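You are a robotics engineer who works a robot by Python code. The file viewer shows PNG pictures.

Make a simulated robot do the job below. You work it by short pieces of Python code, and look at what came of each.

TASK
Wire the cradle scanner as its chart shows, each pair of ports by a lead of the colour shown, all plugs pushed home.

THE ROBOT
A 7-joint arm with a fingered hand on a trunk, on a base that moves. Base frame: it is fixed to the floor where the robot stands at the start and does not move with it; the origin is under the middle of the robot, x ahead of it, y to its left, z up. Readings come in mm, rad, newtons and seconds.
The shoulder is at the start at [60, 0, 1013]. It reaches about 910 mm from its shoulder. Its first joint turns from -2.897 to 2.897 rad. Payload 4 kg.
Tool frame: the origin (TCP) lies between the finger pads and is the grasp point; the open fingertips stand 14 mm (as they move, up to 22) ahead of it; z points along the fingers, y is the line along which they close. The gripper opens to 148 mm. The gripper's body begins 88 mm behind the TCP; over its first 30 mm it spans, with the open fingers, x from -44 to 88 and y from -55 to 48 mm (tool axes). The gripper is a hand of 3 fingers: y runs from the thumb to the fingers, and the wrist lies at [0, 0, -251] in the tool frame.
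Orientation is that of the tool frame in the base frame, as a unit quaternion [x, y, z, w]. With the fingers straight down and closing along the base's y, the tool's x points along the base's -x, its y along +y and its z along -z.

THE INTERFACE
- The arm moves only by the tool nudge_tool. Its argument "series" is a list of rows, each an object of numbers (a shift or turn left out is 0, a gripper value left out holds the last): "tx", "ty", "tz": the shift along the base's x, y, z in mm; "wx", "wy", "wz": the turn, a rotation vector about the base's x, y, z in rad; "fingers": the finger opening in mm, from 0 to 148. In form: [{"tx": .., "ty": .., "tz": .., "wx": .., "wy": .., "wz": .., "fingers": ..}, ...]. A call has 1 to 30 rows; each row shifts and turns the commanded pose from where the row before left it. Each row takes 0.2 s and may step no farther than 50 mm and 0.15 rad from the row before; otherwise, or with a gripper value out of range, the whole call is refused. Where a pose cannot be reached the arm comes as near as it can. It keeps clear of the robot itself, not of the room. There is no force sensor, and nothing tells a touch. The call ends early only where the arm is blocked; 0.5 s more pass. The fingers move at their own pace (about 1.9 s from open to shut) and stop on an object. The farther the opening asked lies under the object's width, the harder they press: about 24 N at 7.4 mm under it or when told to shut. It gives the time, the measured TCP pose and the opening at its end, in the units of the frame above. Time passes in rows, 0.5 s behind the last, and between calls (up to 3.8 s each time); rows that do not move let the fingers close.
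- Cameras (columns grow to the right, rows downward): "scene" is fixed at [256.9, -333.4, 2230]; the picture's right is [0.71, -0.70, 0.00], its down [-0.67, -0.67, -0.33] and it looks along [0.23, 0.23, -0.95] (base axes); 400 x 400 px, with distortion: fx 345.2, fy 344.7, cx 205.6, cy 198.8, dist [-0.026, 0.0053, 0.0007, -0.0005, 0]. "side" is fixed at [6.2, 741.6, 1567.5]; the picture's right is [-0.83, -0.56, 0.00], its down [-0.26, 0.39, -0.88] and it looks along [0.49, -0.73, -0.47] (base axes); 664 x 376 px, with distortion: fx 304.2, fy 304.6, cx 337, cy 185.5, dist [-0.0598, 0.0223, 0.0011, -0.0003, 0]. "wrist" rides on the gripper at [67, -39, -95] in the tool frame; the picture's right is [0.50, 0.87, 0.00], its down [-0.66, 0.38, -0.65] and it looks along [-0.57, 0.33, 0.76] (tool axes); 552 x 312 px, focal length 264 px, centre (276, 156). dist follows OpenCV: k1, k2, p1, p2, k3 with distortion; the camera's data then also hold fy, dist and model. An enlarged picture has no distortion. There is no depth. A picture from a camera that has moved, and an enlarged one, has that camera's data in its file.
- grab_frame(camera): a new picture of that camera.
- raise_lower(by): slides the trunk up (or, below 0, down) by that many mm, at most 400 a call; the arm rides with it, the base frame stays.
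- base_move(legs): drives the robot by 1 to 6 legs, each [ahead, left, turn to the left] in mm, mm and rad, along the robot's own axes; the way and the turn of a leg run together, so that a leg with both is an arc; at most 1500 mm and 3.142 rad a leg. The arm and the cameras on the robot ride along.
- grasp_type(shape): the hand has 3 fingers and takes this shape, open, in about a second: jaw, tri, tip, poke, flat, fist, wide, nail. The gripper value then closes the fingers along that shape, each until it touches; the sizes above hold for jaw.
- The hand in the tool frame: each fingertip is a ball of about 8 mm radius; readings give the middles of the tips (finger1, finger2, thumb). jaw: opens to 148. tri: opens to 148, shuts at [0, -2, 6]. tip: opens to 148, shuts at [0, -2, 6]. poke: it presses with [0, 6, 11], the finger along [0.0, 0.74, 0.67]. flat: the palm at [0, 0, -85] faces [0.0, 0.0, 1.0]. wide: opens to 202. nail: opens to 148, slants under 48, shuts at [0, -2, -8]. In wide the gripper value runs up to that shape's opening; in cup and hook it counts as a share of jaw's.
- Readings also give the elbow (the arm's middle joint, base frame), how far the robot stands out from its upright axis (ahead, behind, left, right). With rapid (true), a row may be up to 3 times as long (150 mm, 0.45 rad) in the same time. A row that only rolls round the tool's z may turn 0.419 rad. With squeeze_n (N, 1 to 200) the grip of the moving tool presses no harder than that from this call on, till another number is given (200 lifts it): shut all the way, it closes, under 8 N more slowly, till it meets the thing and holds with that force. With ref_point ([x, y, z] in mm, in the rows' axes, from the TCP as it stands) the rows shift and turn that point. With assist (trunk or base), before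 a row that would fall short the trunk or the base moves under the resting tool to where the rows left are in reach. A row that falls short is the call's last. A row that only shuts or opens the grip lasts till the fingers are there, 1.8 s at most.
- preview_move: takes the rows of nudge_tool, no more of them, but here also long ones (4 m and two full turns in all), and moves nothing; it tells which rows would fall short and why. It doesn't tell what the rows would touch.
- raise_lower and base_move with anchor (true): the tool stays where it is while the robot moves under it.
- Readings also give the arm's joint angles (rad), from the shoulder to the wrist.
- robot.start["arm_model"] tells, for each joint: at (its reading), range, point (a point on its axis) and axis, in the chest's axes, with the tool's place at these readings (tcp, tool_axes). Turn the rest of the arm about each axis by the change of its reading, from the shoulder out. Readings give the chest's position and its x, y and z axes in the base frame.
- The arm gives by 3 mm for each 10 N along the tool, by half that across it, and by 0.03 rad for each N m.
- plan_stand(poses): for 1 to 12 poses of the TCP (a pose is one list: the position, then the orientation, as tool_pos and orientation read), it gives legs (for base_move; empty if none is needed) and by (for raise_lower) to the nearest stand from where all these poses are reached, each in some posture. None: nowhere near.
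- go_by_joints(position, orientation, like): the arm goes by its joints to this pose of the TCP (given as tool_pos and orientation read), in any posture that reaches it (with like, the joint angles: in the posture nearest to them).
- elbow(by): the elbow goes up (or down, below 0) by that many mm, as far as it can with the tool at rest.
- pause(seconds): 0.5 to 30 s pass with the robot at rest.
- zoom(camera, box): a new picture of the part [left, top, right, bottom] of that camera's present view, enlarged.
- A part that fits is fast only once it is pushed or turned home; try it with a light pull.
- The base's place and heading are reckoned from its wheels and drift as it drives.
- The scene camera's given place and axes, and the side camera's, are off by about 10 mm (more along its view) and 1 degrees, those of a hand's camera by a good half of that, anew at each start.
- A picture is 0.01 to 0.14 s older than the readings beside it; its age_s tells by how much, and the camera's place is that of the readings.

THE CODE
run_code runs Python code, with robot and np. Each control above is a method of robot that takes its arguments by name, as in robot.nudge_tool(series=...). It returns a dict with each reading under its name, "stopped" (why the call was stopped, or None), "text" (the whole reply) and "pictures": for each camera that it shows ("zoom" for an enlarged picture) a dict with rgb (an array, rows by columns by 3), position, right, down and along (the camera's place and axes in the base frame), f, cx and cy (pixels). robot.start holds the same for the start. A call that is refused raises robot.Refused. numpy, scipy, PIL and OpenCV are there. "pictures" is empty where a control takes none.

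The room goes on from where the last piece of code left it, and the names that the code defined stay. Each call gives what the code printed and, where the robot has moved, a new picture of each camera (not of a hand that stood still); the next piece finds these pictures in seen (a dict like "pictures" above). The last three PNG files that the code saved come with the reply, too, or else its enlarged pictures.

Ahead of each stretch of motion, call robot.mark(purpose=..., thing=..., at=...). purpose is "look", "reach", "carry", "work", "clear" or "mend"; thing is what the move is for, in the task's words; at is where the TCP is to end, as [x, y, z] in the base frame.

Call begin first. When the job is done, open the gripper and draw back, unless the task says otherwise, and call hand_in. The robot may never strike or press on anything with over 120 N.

Request:
begin()

```text
The code runs in /workdir/runs/start0.
clock: 0.0
tool_pos: [167.2, -277.2, 988.1]
orientation: [0.001, 1.0, 0.0, 0.0]
width: 147.7
shape: jaw
fingertips: [[70.8, 40.8, 6.1], [-70.8, 41.3, 6.7], [0.1, -82.2, 6.2]]
joint angles: [-0.005, -0.298, -1.026, 2.171, -0.279, 1.143, -2.454]
elbow: [-19.7, -31.8, 1341.6]
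trunk travel left (down, up): [-448.0, 142.0]
robot x, y, heading: [1.0, 3.0, -0.001]
stands out: [261.0, 285.0, 320.0, 368.0]
chest position: [0.2, -0.8, 1013.3]
chest axes: [[1.0, 0.0, 0.0001], [0.0, 1.0, 0.0], [-0.0001, 0.0, 1.0]]
at 0 s; pictures: scene, wrist, side
```

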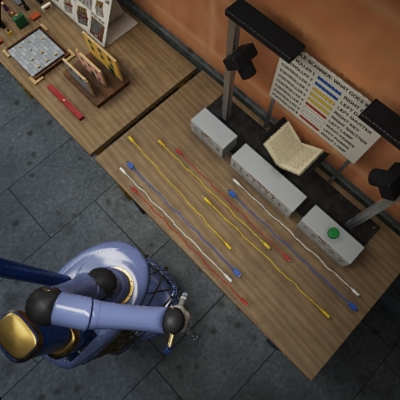

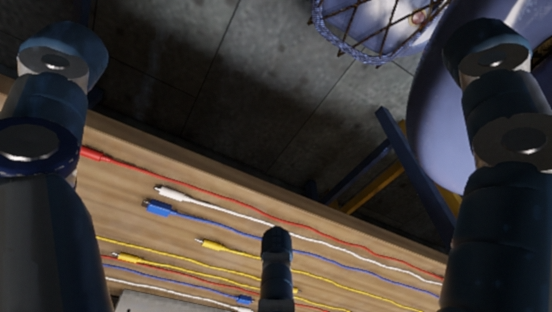

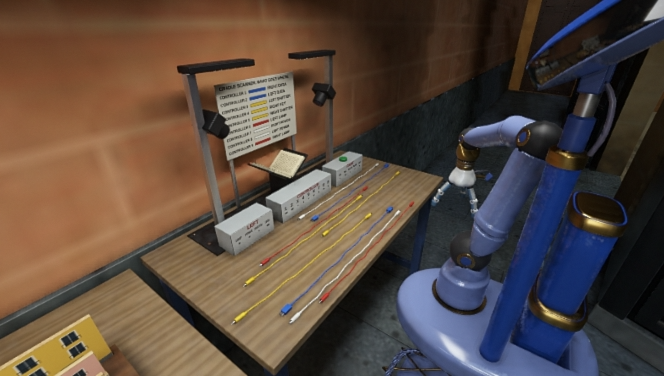

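```python
from PIL import Image
print(robot.start.keys())
print(robot.start['arm_model'])
for k,p in robot.start['pictures'].items():
    print(k,{a:b for a,b in p.items() if a!='rgb'})
r=robot.zoom(camera='side',box=[205,65,305,165])
print(r['text']); print({a:b for a,b in r['pictures']['zoom'].items() if a!='rgb'}, r['pictures']['zoom']['rgb'].shape)
r=robot.zoom(camera='side',box=[210,180,300,260])
r=robot.zoom(camera='side',box=[270,145,370,225])
```

```text
dict_keys(['stopped', 'text', 'clock', 'tool_pos', 'orientation', 'width', 'shape', 'fingertips', 'joint angles', 'elbow', 'trunk travel left (down, up)', 'robot x, y, heading', 'stands out', 'chest position', 'chest axes', 'pictures', 'arm_model'])
{'at': [-0.00489, -0.29758, -1.02678, 2.17102, -0.27943, 1.14319, -2.45411], 'range': [[-2.86234, 2.86234], [-1.46608, 2.05949], [-2.56563, 2.56563], [0.03491, 2.56563], [-2.86234, 2.86234], [-2.00713, 2.00713], [-3.00197, 3.00197]], 'point': [[60.0, 0.0, -161.7], [60.1, 0.0, 0.2], [30.4, -0.2, 96.7], [-20.4, -31.6, 327.5], [40.8, -122.1, 316.6], [167.8, -276.7, 225.3], [167.8, -276.7, 155.3]], 'axis': [[-0.0001, 0.0, -1.0], [-0.0049, 1.0, 0.0], [-0.2932, -0.0014, 0.9561], [0.8155, 0.5216, 0.2509], [0.5774, -0.7033, -0.4147], [0.7729, 0.6346, -0.0001], [-0.0001, -0.0001, -1.0]], 'slides': [False, False, False, False, False, False, False], 'tcp': [167.7, -276.7, -25.3], 'tool_axes': [[-1.0, 0.0001, 0.0001], [0.0001, 1.0, -0.0001], [-0.0001, -0.0001, -1.0]]}
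scene {'position': array([ 256.9, -333.4, 2230. ]), 'right': array([ 0.71  , -0.7042,  0.    ]), 'down': array([-0.666 , -0.6715, -0.325 ]), 'along': array([ 0.2289,  0.2308, -0.9457]), 'f': 345.2, 'cx': 205.6, 'cy': 198.8, 'fy': 344.7, 'dist': array([-0.026 ,  0.0053,  0.0007, -0.0005,  0.    ]), 'model': 'radial', 'age_s': 0.097}
wrist {'position': array([  99.9, -316.1, 1081.8]), 'right': array([-0.4997,  0.8662, -0.0012]), 'down': array([0.6564, 0.3795, 0.6519]), 'along': array([ 0.5652,  0.325 , -0.7583]), 'f': 264.4, 'cx': 276.0, 'cy': 156.0, 'age_s': 0.098}
side {'position': array([   6.2,  741.6, 1567.5]), 'right': array([-0.8285, -0.56  ,  0.    ]), 'down': array([-0.2644,  0.3912, -0.8815]), 'along': array([ 0.4936, -0.7303, -0.4722]), 'f': 304.2, 'cx': 337.0, 'cy': 185.5, 'fy': 304.6, 'dist': array([-0.0598,  0.0223,  0.0011, -0.0003,  0.    ]), 'model': 'radial', 'age_s': 0.093}
3.68 times; it has an f, cx and cy of its own
{'position': array([   6.2,  741.6, 1567.5]), 'right': array([-0.8285, -0.56  ,  0.    ]), 'down': array([-0.2644,  0.3912, -0.8815]), 'along': array([ 0.4936, -0.7303, -0.4722]), 'f': 1120.7, 'cx': 638.8, 'cy': 452.2, 'age_s': 0.093} (377, 664, 3)
at 0 s; pictures: 002_zoom.png, 003_zoom.png, 004_zoom.png
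```

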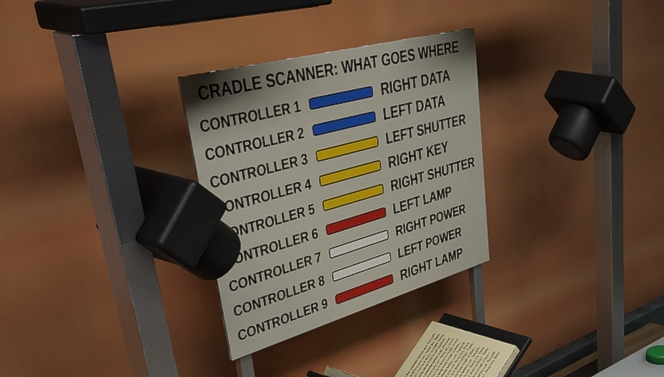

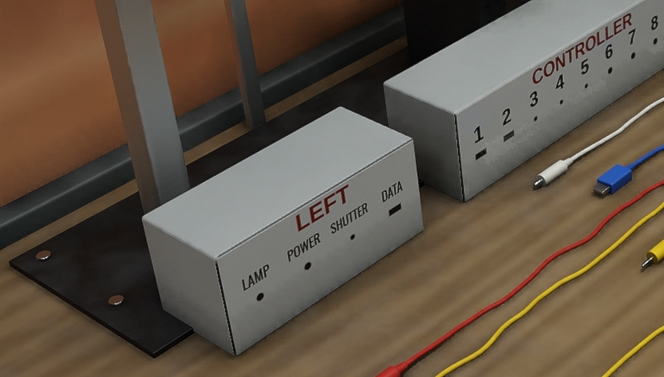

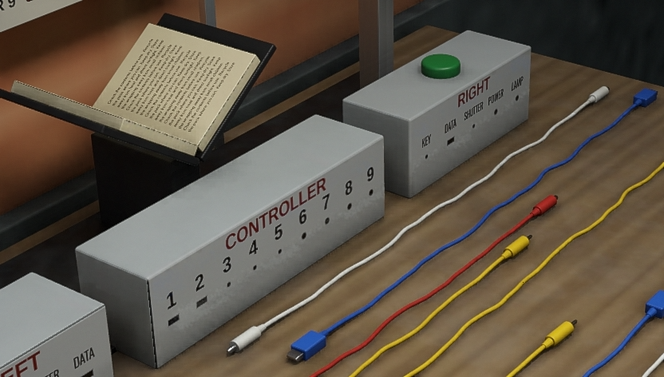

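```python
import pickle, os
Z={}
def zm(name,cam,box):
    r=robot.zoom(camera=cam,box=box)
    p=r['pictures']['zoom']; Z[name]=p
    return p
def save(name,p=None):
    p=p or Z[name]
    Image.fromarray(p['rgb']).save(name+'.png')
p=zm('s_all','scene',[100,90,400,390]); print(p['rgb'].shape,p['f'],p['cx'],p['cy'])
p=zm('d_all','side',[200,140,450,340]); print(p['rgb'].shape,p['f'],p['cx'],p['cy'])
p=zm('s_1','scene',[110,125,210,225]); print(p['rgb'].shape,p['f'],p['cx'],p['cy'])
print(os.getcwd(), os.listdir('.'))
```

```text
(400, 400, 3) 453.6 140.1 144.8
(377, 664, 3) 562.5 354.8 85.1
(400, 400, 3) 1375.8 382.2 295.4
/workdir/runs/start0 ['now.json', '.link', '.new', '.mark', '.shown', 'printed.txt', 'pics']
at 0 s; pictures: 005_zoom.png, 006_zoom.png, 007_zoom.png
```

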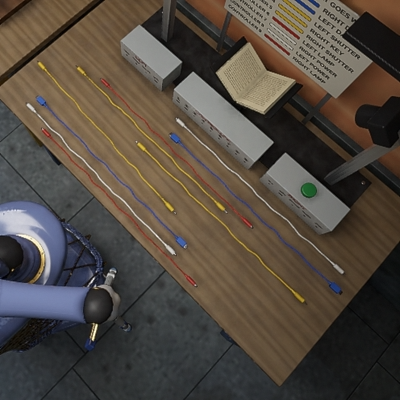

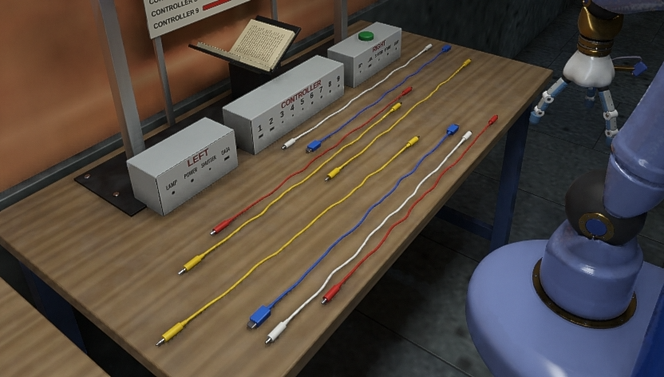

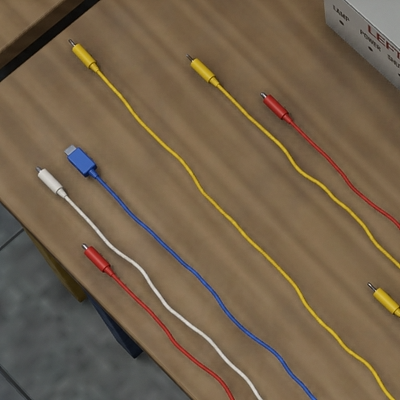

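```python
import cv2
def K(p): return np.array([[p['f'],0,p['cx']],[0,p.get('fy',p['f']),p['cy']],[0,0,1.]])
def Rc(p): return np.array([p['right'],p['down'],p['along']])
def mosaic(cam,x0,y0,x1,y1,step,scale):
    base=robot.start['pictures'][cam]
    f=base['f']*scale
    W=int((x1-x0)*scale);H=int((y1-y0)*scale)
    cx=(base['cx']-x0)*scale; cy=(base['cy']-y0)*scale
    out=np.zeros((H,W,3),np.float32); wt=np.zeros((H,W),np.float32)
    sx,sy=step
    for x in np.arange(x0,x1,sx*0.9):
        for y in np.arange(y0,y1,sy*0.9):
            bx=[int(x),int(y),int(x+sx),int(y+sy)]
            Wc,Hc=base['rgb'].shape[1],base['rgb'].shape[0]
            if bx[2]>Wc: bx[0]-=bx[2]-Wc; bx[2]=Wc
            if bx[3]>Hc: bx[1]-=bx[3]-Hc; bx[3]=Hc
            p=robot.zoom(camera=cam,box=bx)['pictures']['zoom']
            s=f/p['f']
            M=np.array([[s,0,cx-s*p['cx']],[0,s,cy-s*p['cy']]])
            h,w=p['rgb'].shape[:2]
            yy,xx=np.mgrid[:h,:w]
            ww=np.minimum(np.minimum(xx,w-1-xx),np.minimum(yy,h-1-yy)).astype(np.float32)+0.01
            a=cv2.warpAffine(p['rgb'].astype(np.float32),M,(W,H),flags=cv2.INTER_CUBIC)
            b=cv2.warpAffine(ww,M,(W,H))
            out+=a*b[...,None]; wt+=b
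    out/=np.maximum(wt,1e-6)[...,None]
    q=dict(base); q.pop('fy');q.pop('dist'); q.update(f=f,cx=cx,cy=cy,rgb=np.clip(out,0,255).astype(np.uint8))
    return q
Z['S']=mosaic('scene',105,95,385,345,(66,66),6)
Z['D']=mosaic('side',200,140,430,335,(110,62),6)
save('S');save('D')
for k in 'SD': print(Z[k]['rgb'].shape,Z[k]['f'],Z[k]['cx'],Z[k]['cy'])
```

```text
(1500, 1680, 3) 2071.2 603.5999999999999 622.8000000000001
(1170, 1380, 3) 1825.1999999999998 822.0 273.0
at 0 s; pictures: S.png, D.png
```

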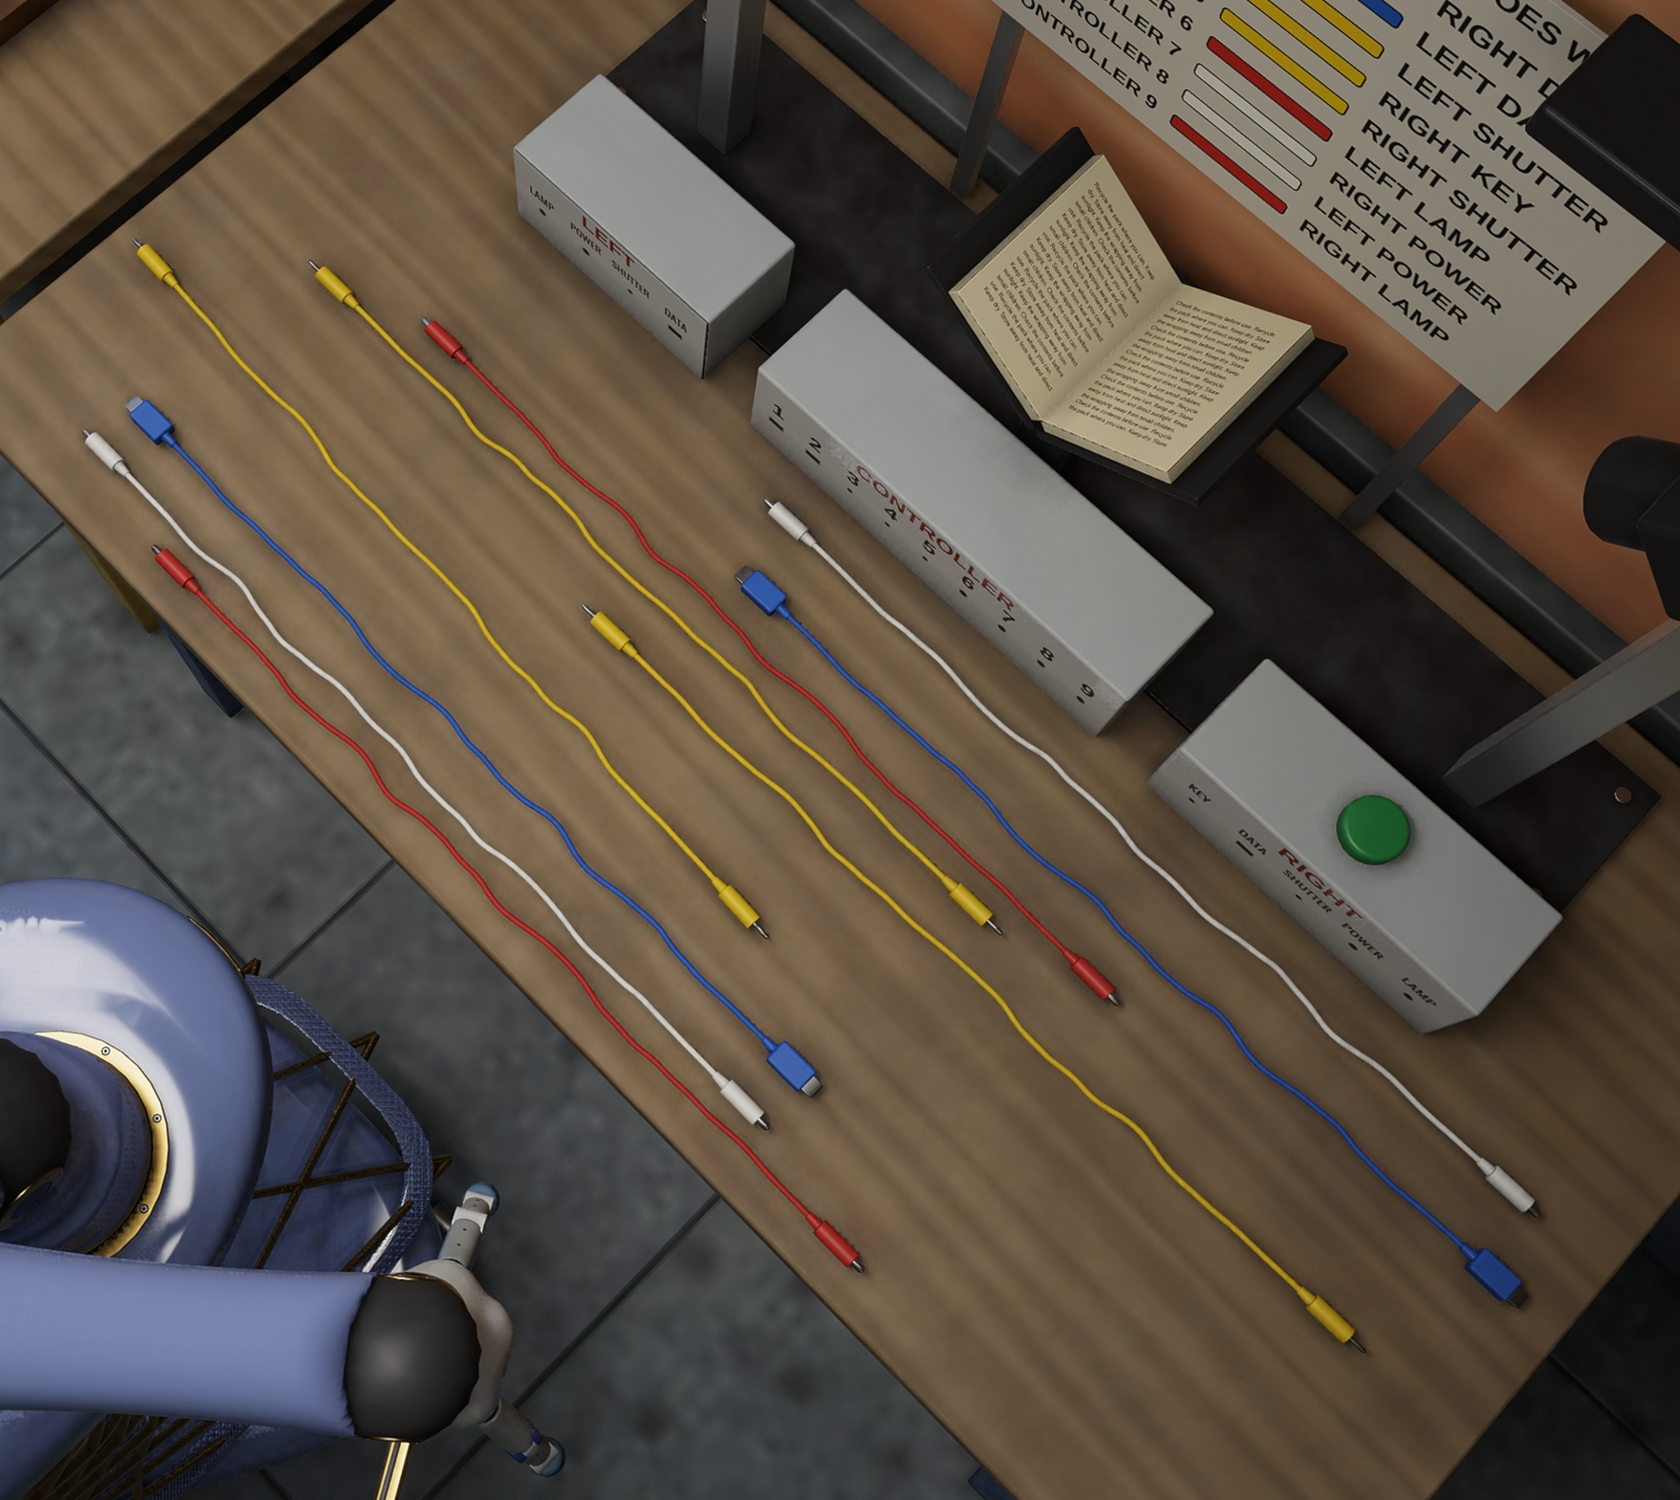

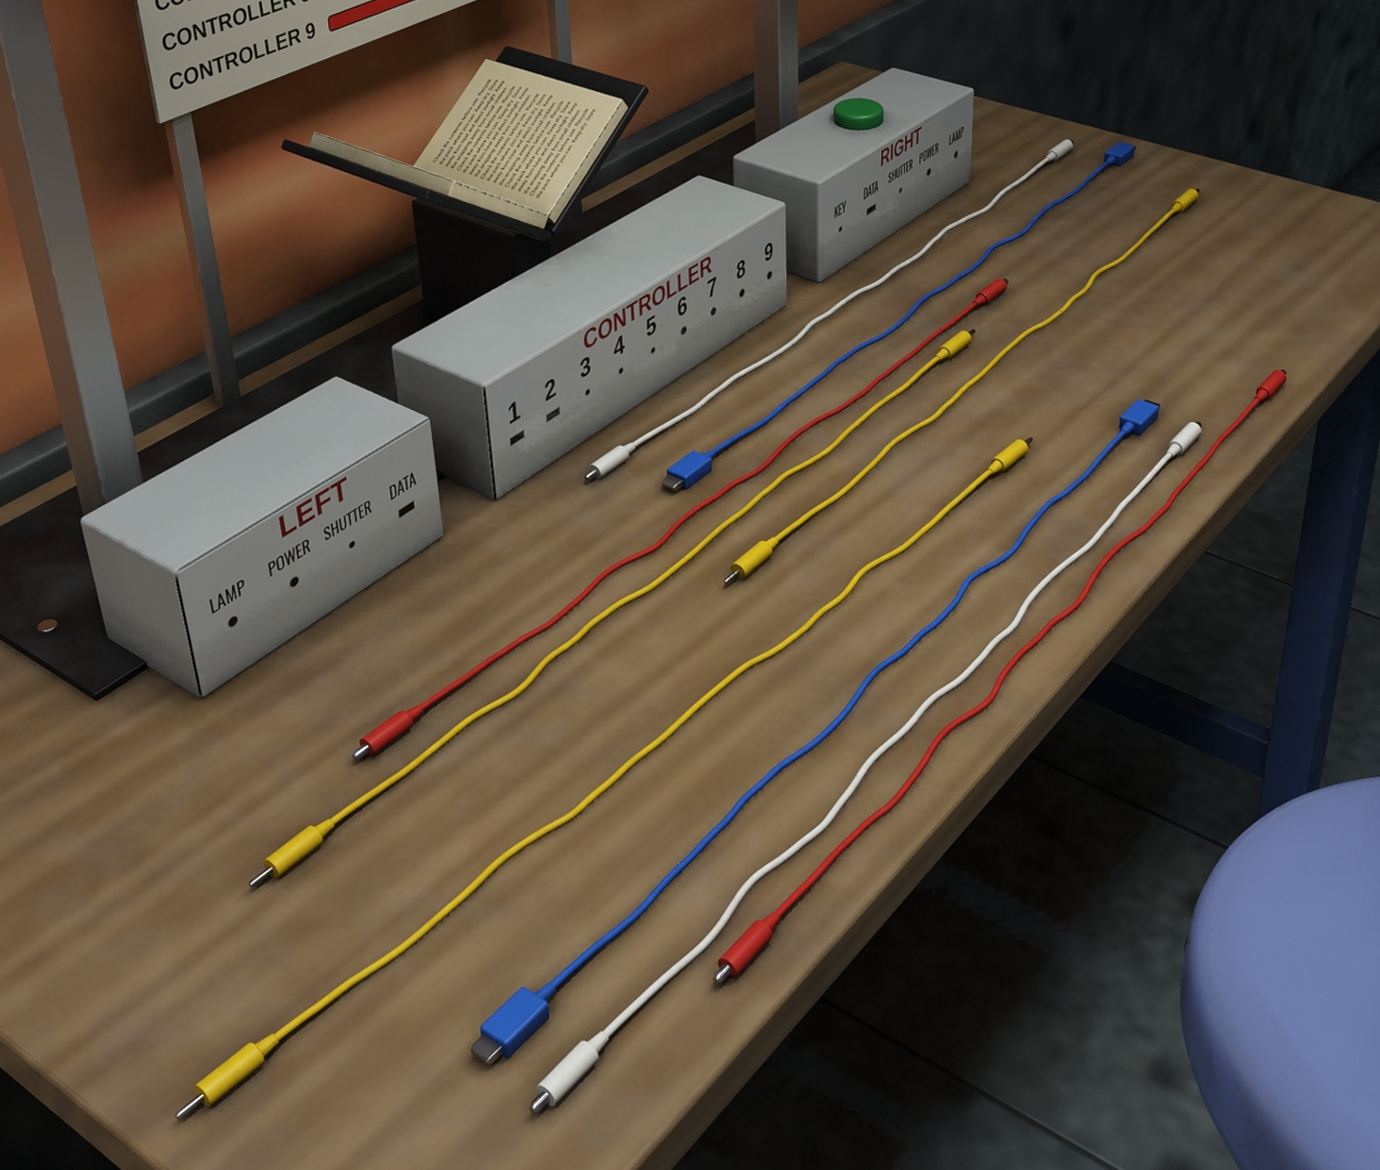

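```python
from scipy.spatial.transform import Rotation as Rot
from scipy.optimize import least_squares
obs={
'L_LAMP':((542.5,212),(233,621.5)),'L_POWER':((585.5,252),(294,581.5)),'L_SHUT':((630,292),(352,544.5)),'L_DATA':((675,332.5),(406.5,510)),
'C1':((776,426),(517,438)),'C2':((813,457),(553,414)),'C3':((850,490),(587.5,392)),'C4':((887,524),(621,371)),'C5':((925,559),(653,350.5)),
'C6':((963,593),(684,330.5)),'C7':((1002,628),(713,311)),'C8':((1041,664),(741.5,293)),'C9':((1080,700),(769,275)),
'R_KEY':((1192,801),(840.5,229)),'R_DATA':((1244,849),(871,209)),'R_SHUT':((1298,897),(900,190)),'R_POWER':((1352,946),(928,172)),'R_LAMP':((1408,997),(956,155)),
'W1l':((788,520),(609,463)),'W1r':((1511,1189),(1061,151)),'B1l':((763,592),(689,468)),'B1r':((1494,1275),(1119,154)),
'R1l':((443,338),(387,731)),'R1r':((1092,978),(992,292)),'Y1l':((335,284),(295,850)),'Y1r':((972,905),(956,345)),
'Y2l':((610,630),(752,559)),'Y2r':((1331,1319),(1186,200)),'Y3l':((156,262),(230,1073)),'Y3r':((740,905),(1010,455)),
'B2l':((151,420),(514,1020)),'B2r':((792,1067),(1139,415)),'W2l':((104,450),(568,1070)),'W2r':((743,1102),(1186,437)),
'R2l':((175,567),(746,947)),'R2r':((836,1243),(1271,384)),
'Ltl':((514,150),(177,573)),'Ltr':((707,320),(430,419)),'Lbr':((703,377),(442,537)),'Lbl':((518,212),(202,696)),'Lkl':((600,74),(81,519)),'Lkr':((795,244),(336,378)),
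'Ctl':((759,370),(485,388)),'Ctr':((1126,699),(785,203)),'Cbl':((752,421),(495,498)),'Cbr':((1097,735),(786,304)),'Ckl':((846,289),(392,346)),'Ckr':((1213,611),(700,177)),
'Rtl':((1181,747),(818,183)),'Rtr':((1478,1015),(974,89)),'Rbl':((1149,780),(818,281)),'Rbr':((1425,1033),(969,181)),
}
def ray(p,uv):
    d=Rc(p).T@np.array([(uv[0]-p['cx'])/p['f'],(uv[1]-p['cy'])/p.get('fy',p['f']),1.]); return np.array(p['position'],float),d/np.linalg.norm(d)
def tri(rs):
    A=np.zeros((3,3));b=np.zeros(3)
    for o,d in rs:
        M=np.eye(3)-np.outer(d,d);A+=M;b+=M@o
    X=np.linalg.solve(A,b)
    return X,[np.linalg.norm(np.cross(X-o,d)) for o,d in rs]
def proj(p,X):
    c=(np.atleast_2d(X)-p['position'])@Rc(p).T
    return np.squeeze(np.c_[p['f']*c[:,0]/c[:,2]+p['cx'],p.get('fy',p['f'])*c[:,1]/c[:,2]+p['cy']])
np.set_printoptions(precision=2,suppress=True,linewidth=160)
for k,(a,b) in obs.items():
    X,e=tri([ray(Z['S'],a),ray(Z['D'],b)]); print(k,X,np.round(e[0]*2,1))
zm('h1','side',[425,135,505,225]); zm('h2','scene',[150,285,216,351])
Z['W0']=mosaic('wrist',60,120,460,312,(180,102),3); save('W0'); save('h1'); save('h2')
```

```text
L_LAMP [763.87 243.65 894.73] 17.8
L_POWER [763.12 198.35 894.75] 17.5
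L_SHUT [762.91 152.83 894.16] 18.2
L_DATA [762.74 107.45 893.36] 19.0
C1 [761.23   6.45 893.07] 18.8
C2 [761.25 -28.75 893.93] 20.5
C3 [761.   -64.09 893.7 ] 21.4
C4 [760.34 -99.49 893.43] 22.0
C5 [ 759.95 -135.33  892.98] 22.1
C6 [ 759.36 -170.59  893.33] 23.1
C7 [ 759.3  -206.16  893.35] 23.1
C8 [ 758.85 -241.78  892.81] 23.3
C9 [ 758.09 -277.04  893.1 ] 23.5
R_KEY [ 756.88 -375.19  893.07] 25.4
R_DATA [ 755.95 -420.02  893.39] 25.6
R_SHUT [ 755.81 -465.21  893.31] 26.4
R_POWER [ 755.23 -510.1   893.21] 27.1
R_LAMP [ 754.49 -556.18  892.53] 28.4
W1l [725.64 -41.85 859.81] 21.9
W1r [ 715.41 -684.06  858.56] 32.0
B1l [674.13 -66.56 860.82] 20.4
B1r [ 666.29 -708.26  858.29] 30.7
R1l [652.1  235.11 861.71] 17.0
R1r [ 630.69 -406.7   857.77] 26.1
Y1l [626.67 324.19 860.66] 16.0
Y1r [ 611.71 -318.14  857.05] 24.5
Y2l [579.06  -9.95 858.65] 19.3
Y2r [ 573.07 -652.37  857.49] 30.1
Y3l [546.05 432.5  860.22] 13.1
Y3r [ 502.67 -208.27  856.76] 22.3
B2l [459.44 338.58 859.5 ] 12.8
B2r [ 450.23 -305.83  856.36] 21.7
W2l [420.3  344.94 859.22] 12.1
W2r [ 410.98 -298.82  855.7 ] 22.6
R2l [396.85 241.76 856.93] 13.9
R2r [ 389.22 -401.4   854.79] 23.8
Ltl [764.96 271.19 946.5 ] 16.7
Ltr [763.27  79.9  947.43] 21.2
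Lbr [765.21  80.06 855.06] 21.1
Lbl [764.66 272.19 859.12] 17.6
Lkl [850.68 270.85 948.8 ] 18.2
Lkr [849.73  78.   947.06] 20.2
Ctl [763.05  29.82 944.37] 19.9
Ctr [ 758.73 -300.13  946.7 ] 24.3
Cbl [764.57  30.15 857.05] 20.9
Cbr [ 760.21 -300.5   856.03] 26.2
Ckl [848.8   28.87 947.73] 20.5
Ckr [ 844.17 -301.61  946.8 ] 26.0
Rtl [ 759.13 -345.92  945.97] 25.1
Rtr [ 755.14 -584.57  946.53] 29.3
Rbl [ 760.66 -346.38  856.45] 27.0
Rbr [ 757.1  -584.94  855.12] 30.3
Traceback (most recent call last):
  File "code4", line 33, in <module>
    Z['W0']=mosaic('wrist',60,120,460,312,(180,102),3); save('W0'); save('h1'); save('h2')
            ~~~~~~^^^^^^^^^^^^^^^^^^^^^^^^^^^^^^^^^^^^
  File "code3", line 28, in mosaic
    q=dict(base); q.pop('fy');q.pop('dist'); q.update(f=f,cx=cx,cy=cy,rgb=np.clip(out,0,255).astype(np.uint8))
                  ~~~~~^^^^^^
KeyError: 'fy'
at 0 s; pictures: 053_zoom.png, 054_zoom.png, 055_zoom.png
```

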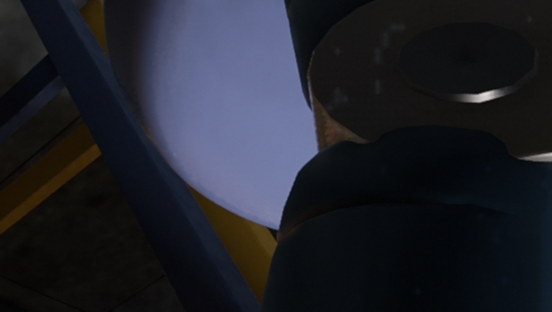

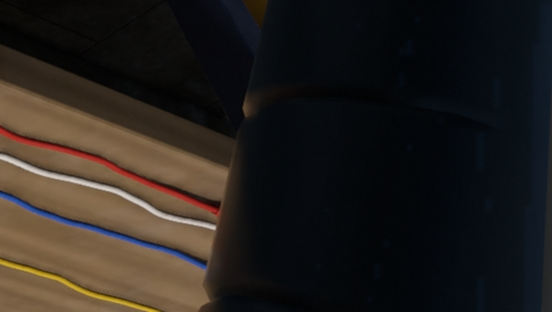

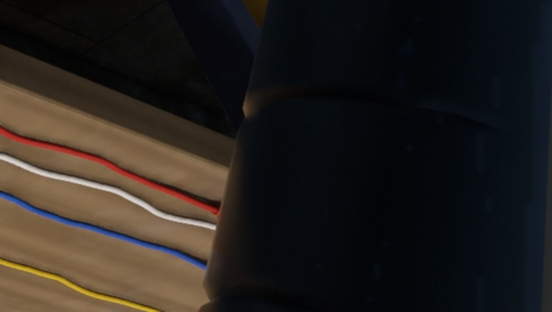

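```python
def mosaic(cam,x0,y0,x1,y1,step,scale):
    b0=robot.start['pictures'][cam]
    f=b0['f']*scale
    W=int((x1-x0)*scale);H=int((y1-y0)*scale)
    cx=(b0['cx']-x0)*scale; cy=(b0['cy']-y0)*scale
    out=np.zeros((H,W,3),np.float32); wt=np.zeros((H,W),np.float32)
    sx,sy=step
    Wc,Hc=b0['rgb'].shape[1],b0['rgb'].shape[0]
    nx=max(1,int(np.ceil((x1-x0-sx)/(sx*0.92)))+1); ny=max(1,int(np.ceil((y1-y0-sy)/(sy*0.92)))+1)
    for x in np.linspace(x0,max(x0,x1-sx),nx):
        for y in np.linspace(y0,max(y0,y1-sy),ny):
            bx=[int(x),int(y),int(x)+sx,int(y)+sy]
            if bx[2]>Wc: bx[0]-=bx[2]-Wc; bx[2]=Wc
            if bx[3]>Hc: bx[1]-=bx[3]-Hc; bx[3]=Hc
            p=robot.zoom(camera=cam,box=bx)['pictures']['zoom']
            s=f/p['f']
            M=np.array([[s,0,cx-s*p['cx']],[0,s,cy-s*p['cy']]])
            h,w=p['rgb'].shape[:2]
            yy,xx=np.mgrid[:h,:w]
            ww=np.minimum(np.minimum(xx,w-1-xx),np.minimum(yy,h-1-yy)).astype(np.float32)+0.01
            a=cv2.warpAffine(p['rgb'].astype(np.float32),M,(W,H),flags=cv2.INTER_CUBIC,borderMode=cv2.BORDER_REPLICATE)
            b=cv2.warpAffine(ww,M,(W,H))
            out+=a*b[...,None]; wt+=b
    out/=np.maximum(wt,1e-6)[...,None]
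    q={k:p[k] for k in ('position','right','down','along')}
    q.update(f=f,cx=cx,cy=cy,rgb=np.clip(out,0,255).astype(np.uint8))
    return q
Z['W0']=mosaic('wrist',0,0,552,312,(184,104),3); save('W0'); save('h1'); save('h2')
print({a:b for a,b in Z['W0'].items() if a!='rgb'})
```

```text
{'position': array([  99.9, -316.1, 1081.8]), 'right': array([-0.5 ,  0.87, -0.  ]), 'down': array([0.66, 0.38, 0.65]), 'along': array([ 0.57,  0.33, -0.76]), 'f': 793.1999999999999, 'cx': 828.0, 'cy': 468.0}
at 0 s; pictures: W0.png, h1.png, h2.png
```

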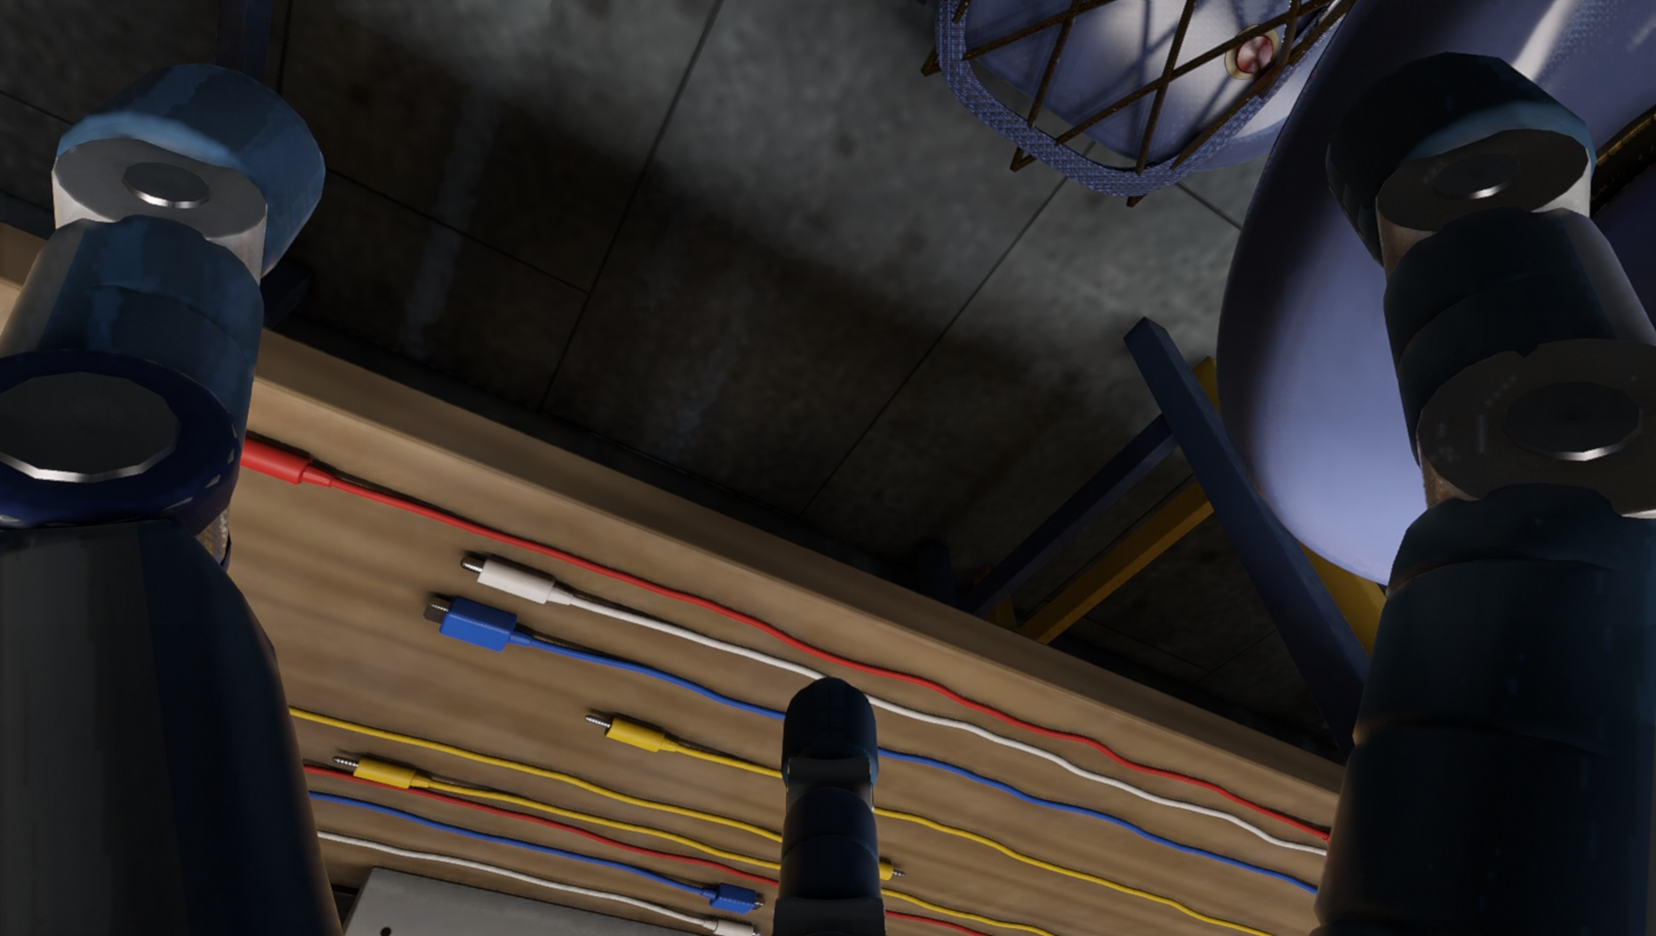

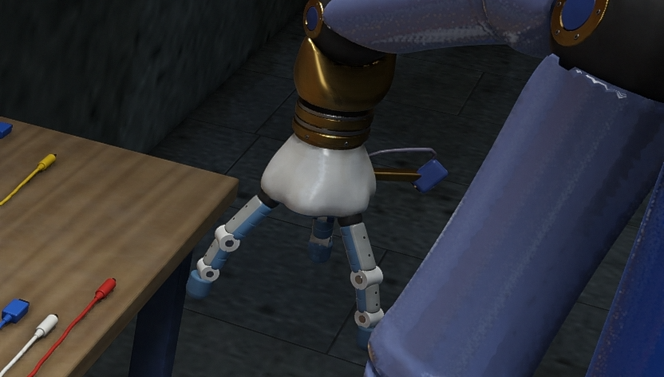

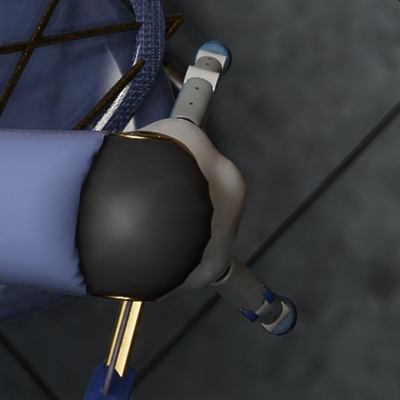

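```python
def crop(p,box,s):
    x0,y0,x1,y1=box
    im=p['rgb']
    M=np.array([[s,0,-x0*s],[0,s,-y0*s]],float)
    a=cv2.warpAffine(im,M,(int((x1-x0)*s),int((y1-y0)*s)),flags=cv2.INTER_CUBIC)
    q=dict(p); q.update(rgb=a,f=p['f']*s,cx=(p['cx']-x0)*s,cy=(p['cy']-y0)*s); return q
Z['hD']=crop(mosaic('side',425,150,490,225,(65,37),6),(0,0,390,450),2.5); save('hD')
Z['hS']=crop(mosaic('scene',150,285,216,351,(66,66),6),(0,0,396,396),2.5); save('hS')
a=crop(Z['D'],(440,900,800,1130),3)['rgb']; b=crop(Z['S'],(680,860,1040,1150),3)['rgb']
Image.fromarray(np.vstack([a,b])).save('plugs.png')
```

```text
at 0 s; pictures: hD.png, hS.png, plugs.png
```

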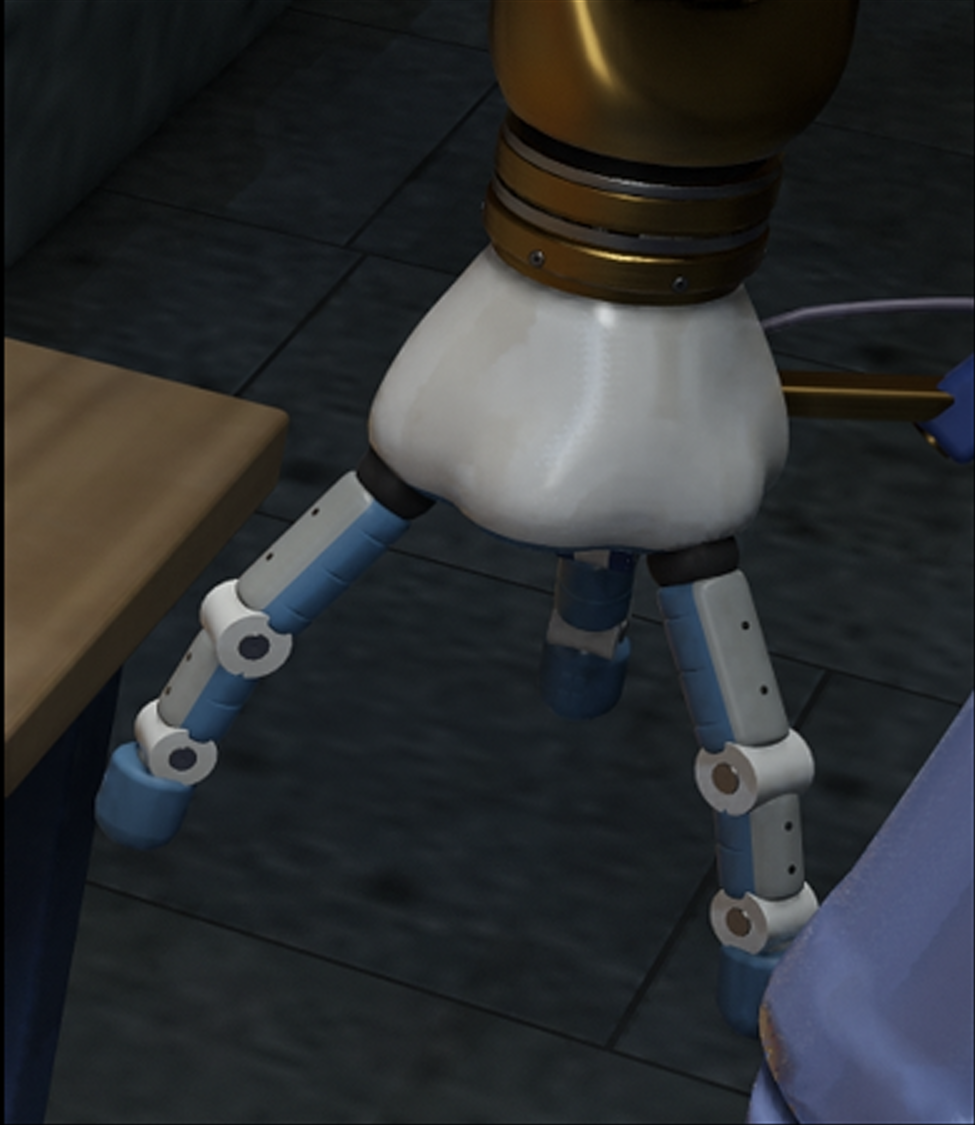

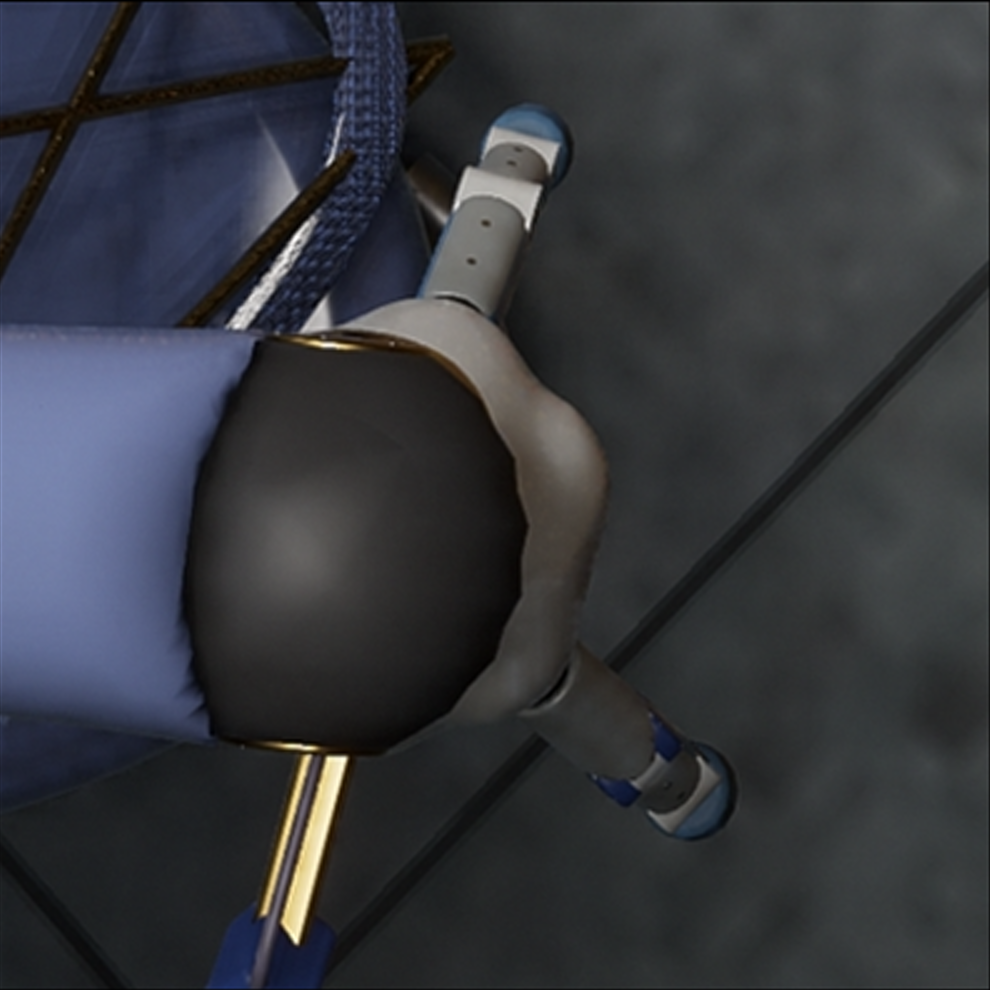

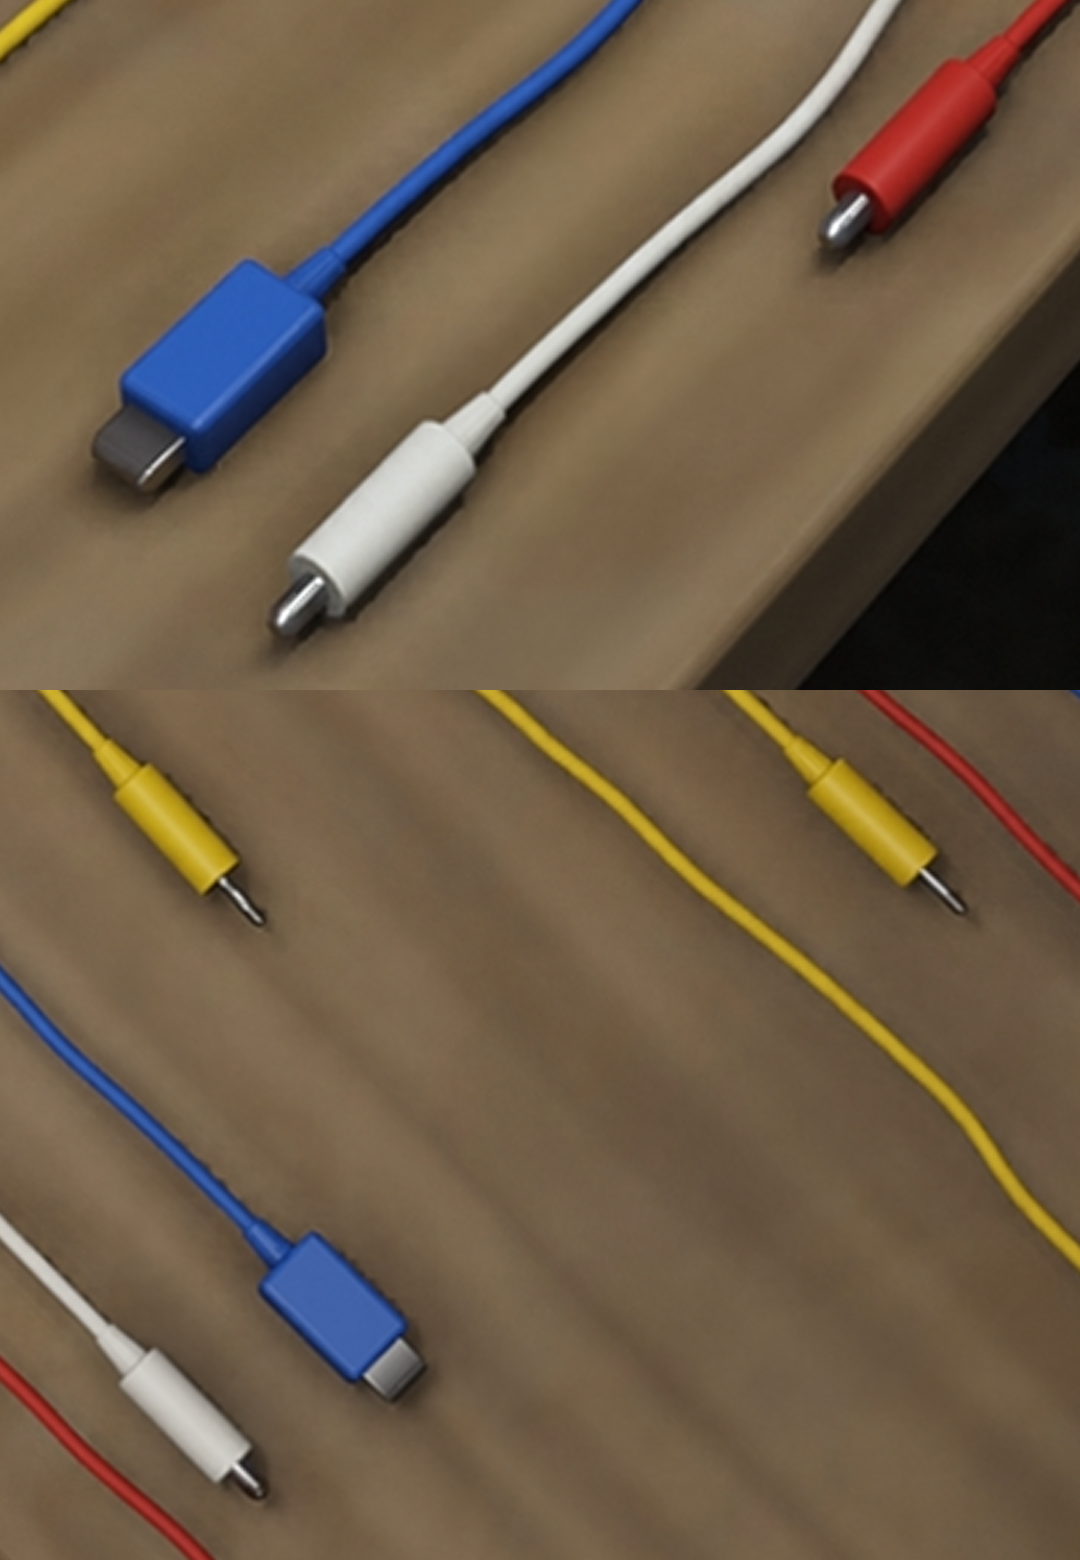

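```python
st=robot.start
R0=Rot.from_quat(st['orientation']).as_matrix(); T0=np.array(st['tool_pos'])
tips0=T0+np.array(st['fingertips'])@R0.T
def adj(p,d):
    q=dict(p); Rm=Rc(p)
    U,_,Vt=np.linalg.svd(Rm); Rm=U@Vt
    Rm=Rm@Rot.from_rotvec(d[3:6]).as_matrix().T
    q.update(position=np.array(p['position'])+d[:3],right=Rm[0],down=Rm[1],along=Rm[2]); return q
wobs={'W2r':(515,580),'B2r':(478,623),'Y3r':(634,733),'Y1r':(384,772),'B1l':(735,897),'Cbr':(372,869),'C9':(386,931)}
names=list(obs)
X0=np.array([tri([ray(Z['S'],obs[k][0]),ray(Z['D'],obs[k][1])])[0] for k in names])
ports=names[:18]; plugs=names[18:36]
def res(v):
    S=adj(Z['S'],v[:6]);D=adj(Z['D'],v[6:12]);W=adj(Z['W0'],v[12:18]); zp,zpl,x0,k,ztop=v[18:23]; X=v[23:].reshape(-1,3)
    r=[v[:3]/10,v[3:6]/0.015,v[6:9]/10,v[9:12]/0.015,v[12:15]/4,v[15:18]/0.008]
    w=np.array([0.7]*18+[1.2]*18+[2.5]*16)[:,None]
    r.append(((proj(S,X)-np.array([obs[n][0] for n in names]))/w).ravel())
    r.append(((proj(D,X)-np.array([obs[n][1] for n in names]))/w).ravel())
    for n,uv in wobs.items(): r.append((proj(W,X[names.index(n)])-uv)/2)
    r.append((X[:18,2]-zp)/0.1); r.append((X[:18,0]-x0-k*X[:18,1])/0.1); r.append((X[18:36,2]-zpl)/0.4)
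    for n in names[36:]:
        if n[1] in 'tk': r.append([(X[names.index(n),2]-ztop)/1])
    hD=adj(Z['hD'],v[6:12]);hS=adj(Z['hS'],v[:6])
    r.append((proj(hD,tips0)-np.array([(758,998),(140,805),(584,678)])).ravel()/6)
    r.append((proj(hS,tips0[1:])-np.array([(527,150),(690,790)])).ravel()/6)
    r.append((proj(W,tips0[1])-(830,727))/8)
    return np.concatenate(r)
v0=np.r_[np.zeros(18),893,858,760,0,946,X0.ravel()]
s=least_squares(res,v0,x_scale='jac'); v=s.x
print(s.cost,len(s.fun)-len(v0)); print(v[:3],v[3:6]*57.3,v[6:9],v[9:12]*57.3,v[12:15],v[15:18]*57.3,v[18:23],v[21]*1000)
print(s.fun[-12:])
dS,dD=v[:6].copy(),v[6:12].copy()
P=dict(zip(names,v[23:].reshape(-1,3)))
for k in names: print(k,P[k])
def onplane(p,uv,n,c):
    o,d=ray(p,uv); n=np.array(n,float); return o+d*((c-o@n)/(d@n))
S=adj(Z['S'],dS);D=adj(Z['D'],dD)
zpl=v[19]
def sp(u,w_,z=zpl): return onplane(S,(680+u/3,860+(w_-690)/3),(0,0,1),z)
print('yellow len',np.linalg.norm(sp(131,779)-sp(222,877)),'dia',np.linalg.norm(sp(204,894)-sp(240,861)),'pin',np.linalg.norm(sp(222,877)-sp(264,925)),'relief',np.linalg.norm(sp(131,779)-sp(102,745)))
print('white len',np.linalg.norm(sp(137,1365)-sp(236,1466)),'dia',np.linalg.norm(sp(219,1483)-sp(253,1450)),'pin',np.linalg.norm(sp(236,1466)-sp(265,1498)))
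print('usb len',np.linalg.norm(sp(313,1231)-sp(408,1326)),'w',np.linalg.norm(sp(313,1231)-sp(259,1287)),'shell w',np.linalg.norm(sp(394,1403)-sp(427,1368)),'len',np.linalg.norm(sp(400,1338)-sp(427,1368)))
hD=adj(Z['hD'],dD)
# finger2 joints in its plane
er=R0@np.array([-.866,.5,0]); et=R0@np.array([.5,.866,0])
for nm,uv,off in (('j3',(182,760),8),('j2',(253,648),9),('tip',(140,805),0),('base',(395,480),0)):
    X=onplane(hD,uv,et,et@T0+off); print(nm,(X-T0)@er,(X-T0)@R0[:,2])
```

```text
22.200450567739164 137
[-11.45   3.77  -3.58] [-0.39  0.48 -0.59] [-9.62 -1.18 -6.17] [-0.02  0.05  0.47] [ 1.32  0.2  -2.97] [ 0.16  0.06 -0.13] [878.73 845.9  753.83   0.01 931.72] 12.720078544268429
[ 0.24 -0.95  0.54  0.55 -0.37  0.32  0.57 -0.01 -0.34 -0.51  0.3  -0.74]
L_LAMP [756.89 240.67 878.73]
L_POWER [756.3  195.13 878.73]
L_SHUT [755.72 149.44 878.72]
L_DATA [755.14 103.95 878.71]
C1 [753.83   2.45 878.7 ]
C2 [753.43 -32.95 878.75]
C3 [752.98 -68.43 878.74]
C4 [ 752.51 -104.02  878.73]
C5 [ 752.04 -140.    878.72]
C6 [ 751.59 -175.52  878.73]
C7 [ 751.16 -211.23  878.74]
C8 [ 750.69 -247.    878.73]
C9 [ 750.23 -282.63  878.73]
R_KEY [ 748.98 -381.36  878.73]
R_DATA [ 748.38 -426.66  878.73]
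R_SHUT [ 747.83 -472.11  878.74]
R_POWER [ 747.25 -517.34  878.74]
R_LAMP [ 746.65 -563.64  878.72]
W1l [717.18 -46.09 845.82]
W1r [ 706.85 -692.13  845.83]
B1l [665.52 -70.81 846.02]
B1r [ 657.03 -716.3   845.86]
R1l [644.17 231.81 846.04]
R1r [ 621.02 -412.26  845.84]
Y1l [618.21 321.45 845.85]
Y1r [ 601.79 -323.03  845.83]
Y2l [569.45 -13.79 845.92]
Y2r [ 563.07 -659.29  845.91]
Y3l [537.24 430.3  845.82]
Y3r [ 492.13 -212.49  845.87]
B2l [450.03 335.74 846.01]
B2r [ 439.09 -310.    845.9 ]
W2l [410.7  342.08 846.04]
W2r [ 399.79 -302.98  845.93]
R2l [386.29 238.88 845.86]
R2r [ 377.71 -405.6   845.9 ]
Ltl [757.89 268.68 931.55]
Ltr [756.25  76.27 931.9 ]
Lbr [757.69  76.08 839.35]
Lbl [757.82 269.2  842.51]
Lkl [845.23 268.19 931.8 ]
Lkr [843.25  74.45 931.63]
Ctl [754.86  26.41 931.37]
Ctr [ 751.37 -305.65  931.88]
Cbl [756.96  25.99 841.61]
Cbr [ 752.06 -306.31  842.58]
Ckl [842.58  24.99 931.78]
Ckr [ 837.69 -307.39  931.72]
Rtl [ 751.55 -351.6   931.77]
Rtr [ 748.   -592.32  931.84]
Rbl [ 752.79 -352.55  841.85]
Rbr [ 749.28 -592.94  840.66]
yellow len 29.767724442869955 dia 11.057640786961539 pin 14.094570436064737 relief 10.019926554836127
white len 30.091864478744547 dia 10.274716108277826 pin 9.119887017206505
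usb len 28.756034984482252 w 17.14236933795798 shell w 10.530082577544432 len 8.571727344486792
j3 77.15708339938489 -11.729773858084286
j2 65.89454958443113 -43.54155325740601
tip 82.76100730154306 6.037085802148908
base 38.26835024058304 -84.53208861065684
at 0 s; pictures: none, as the robot has not moved
```

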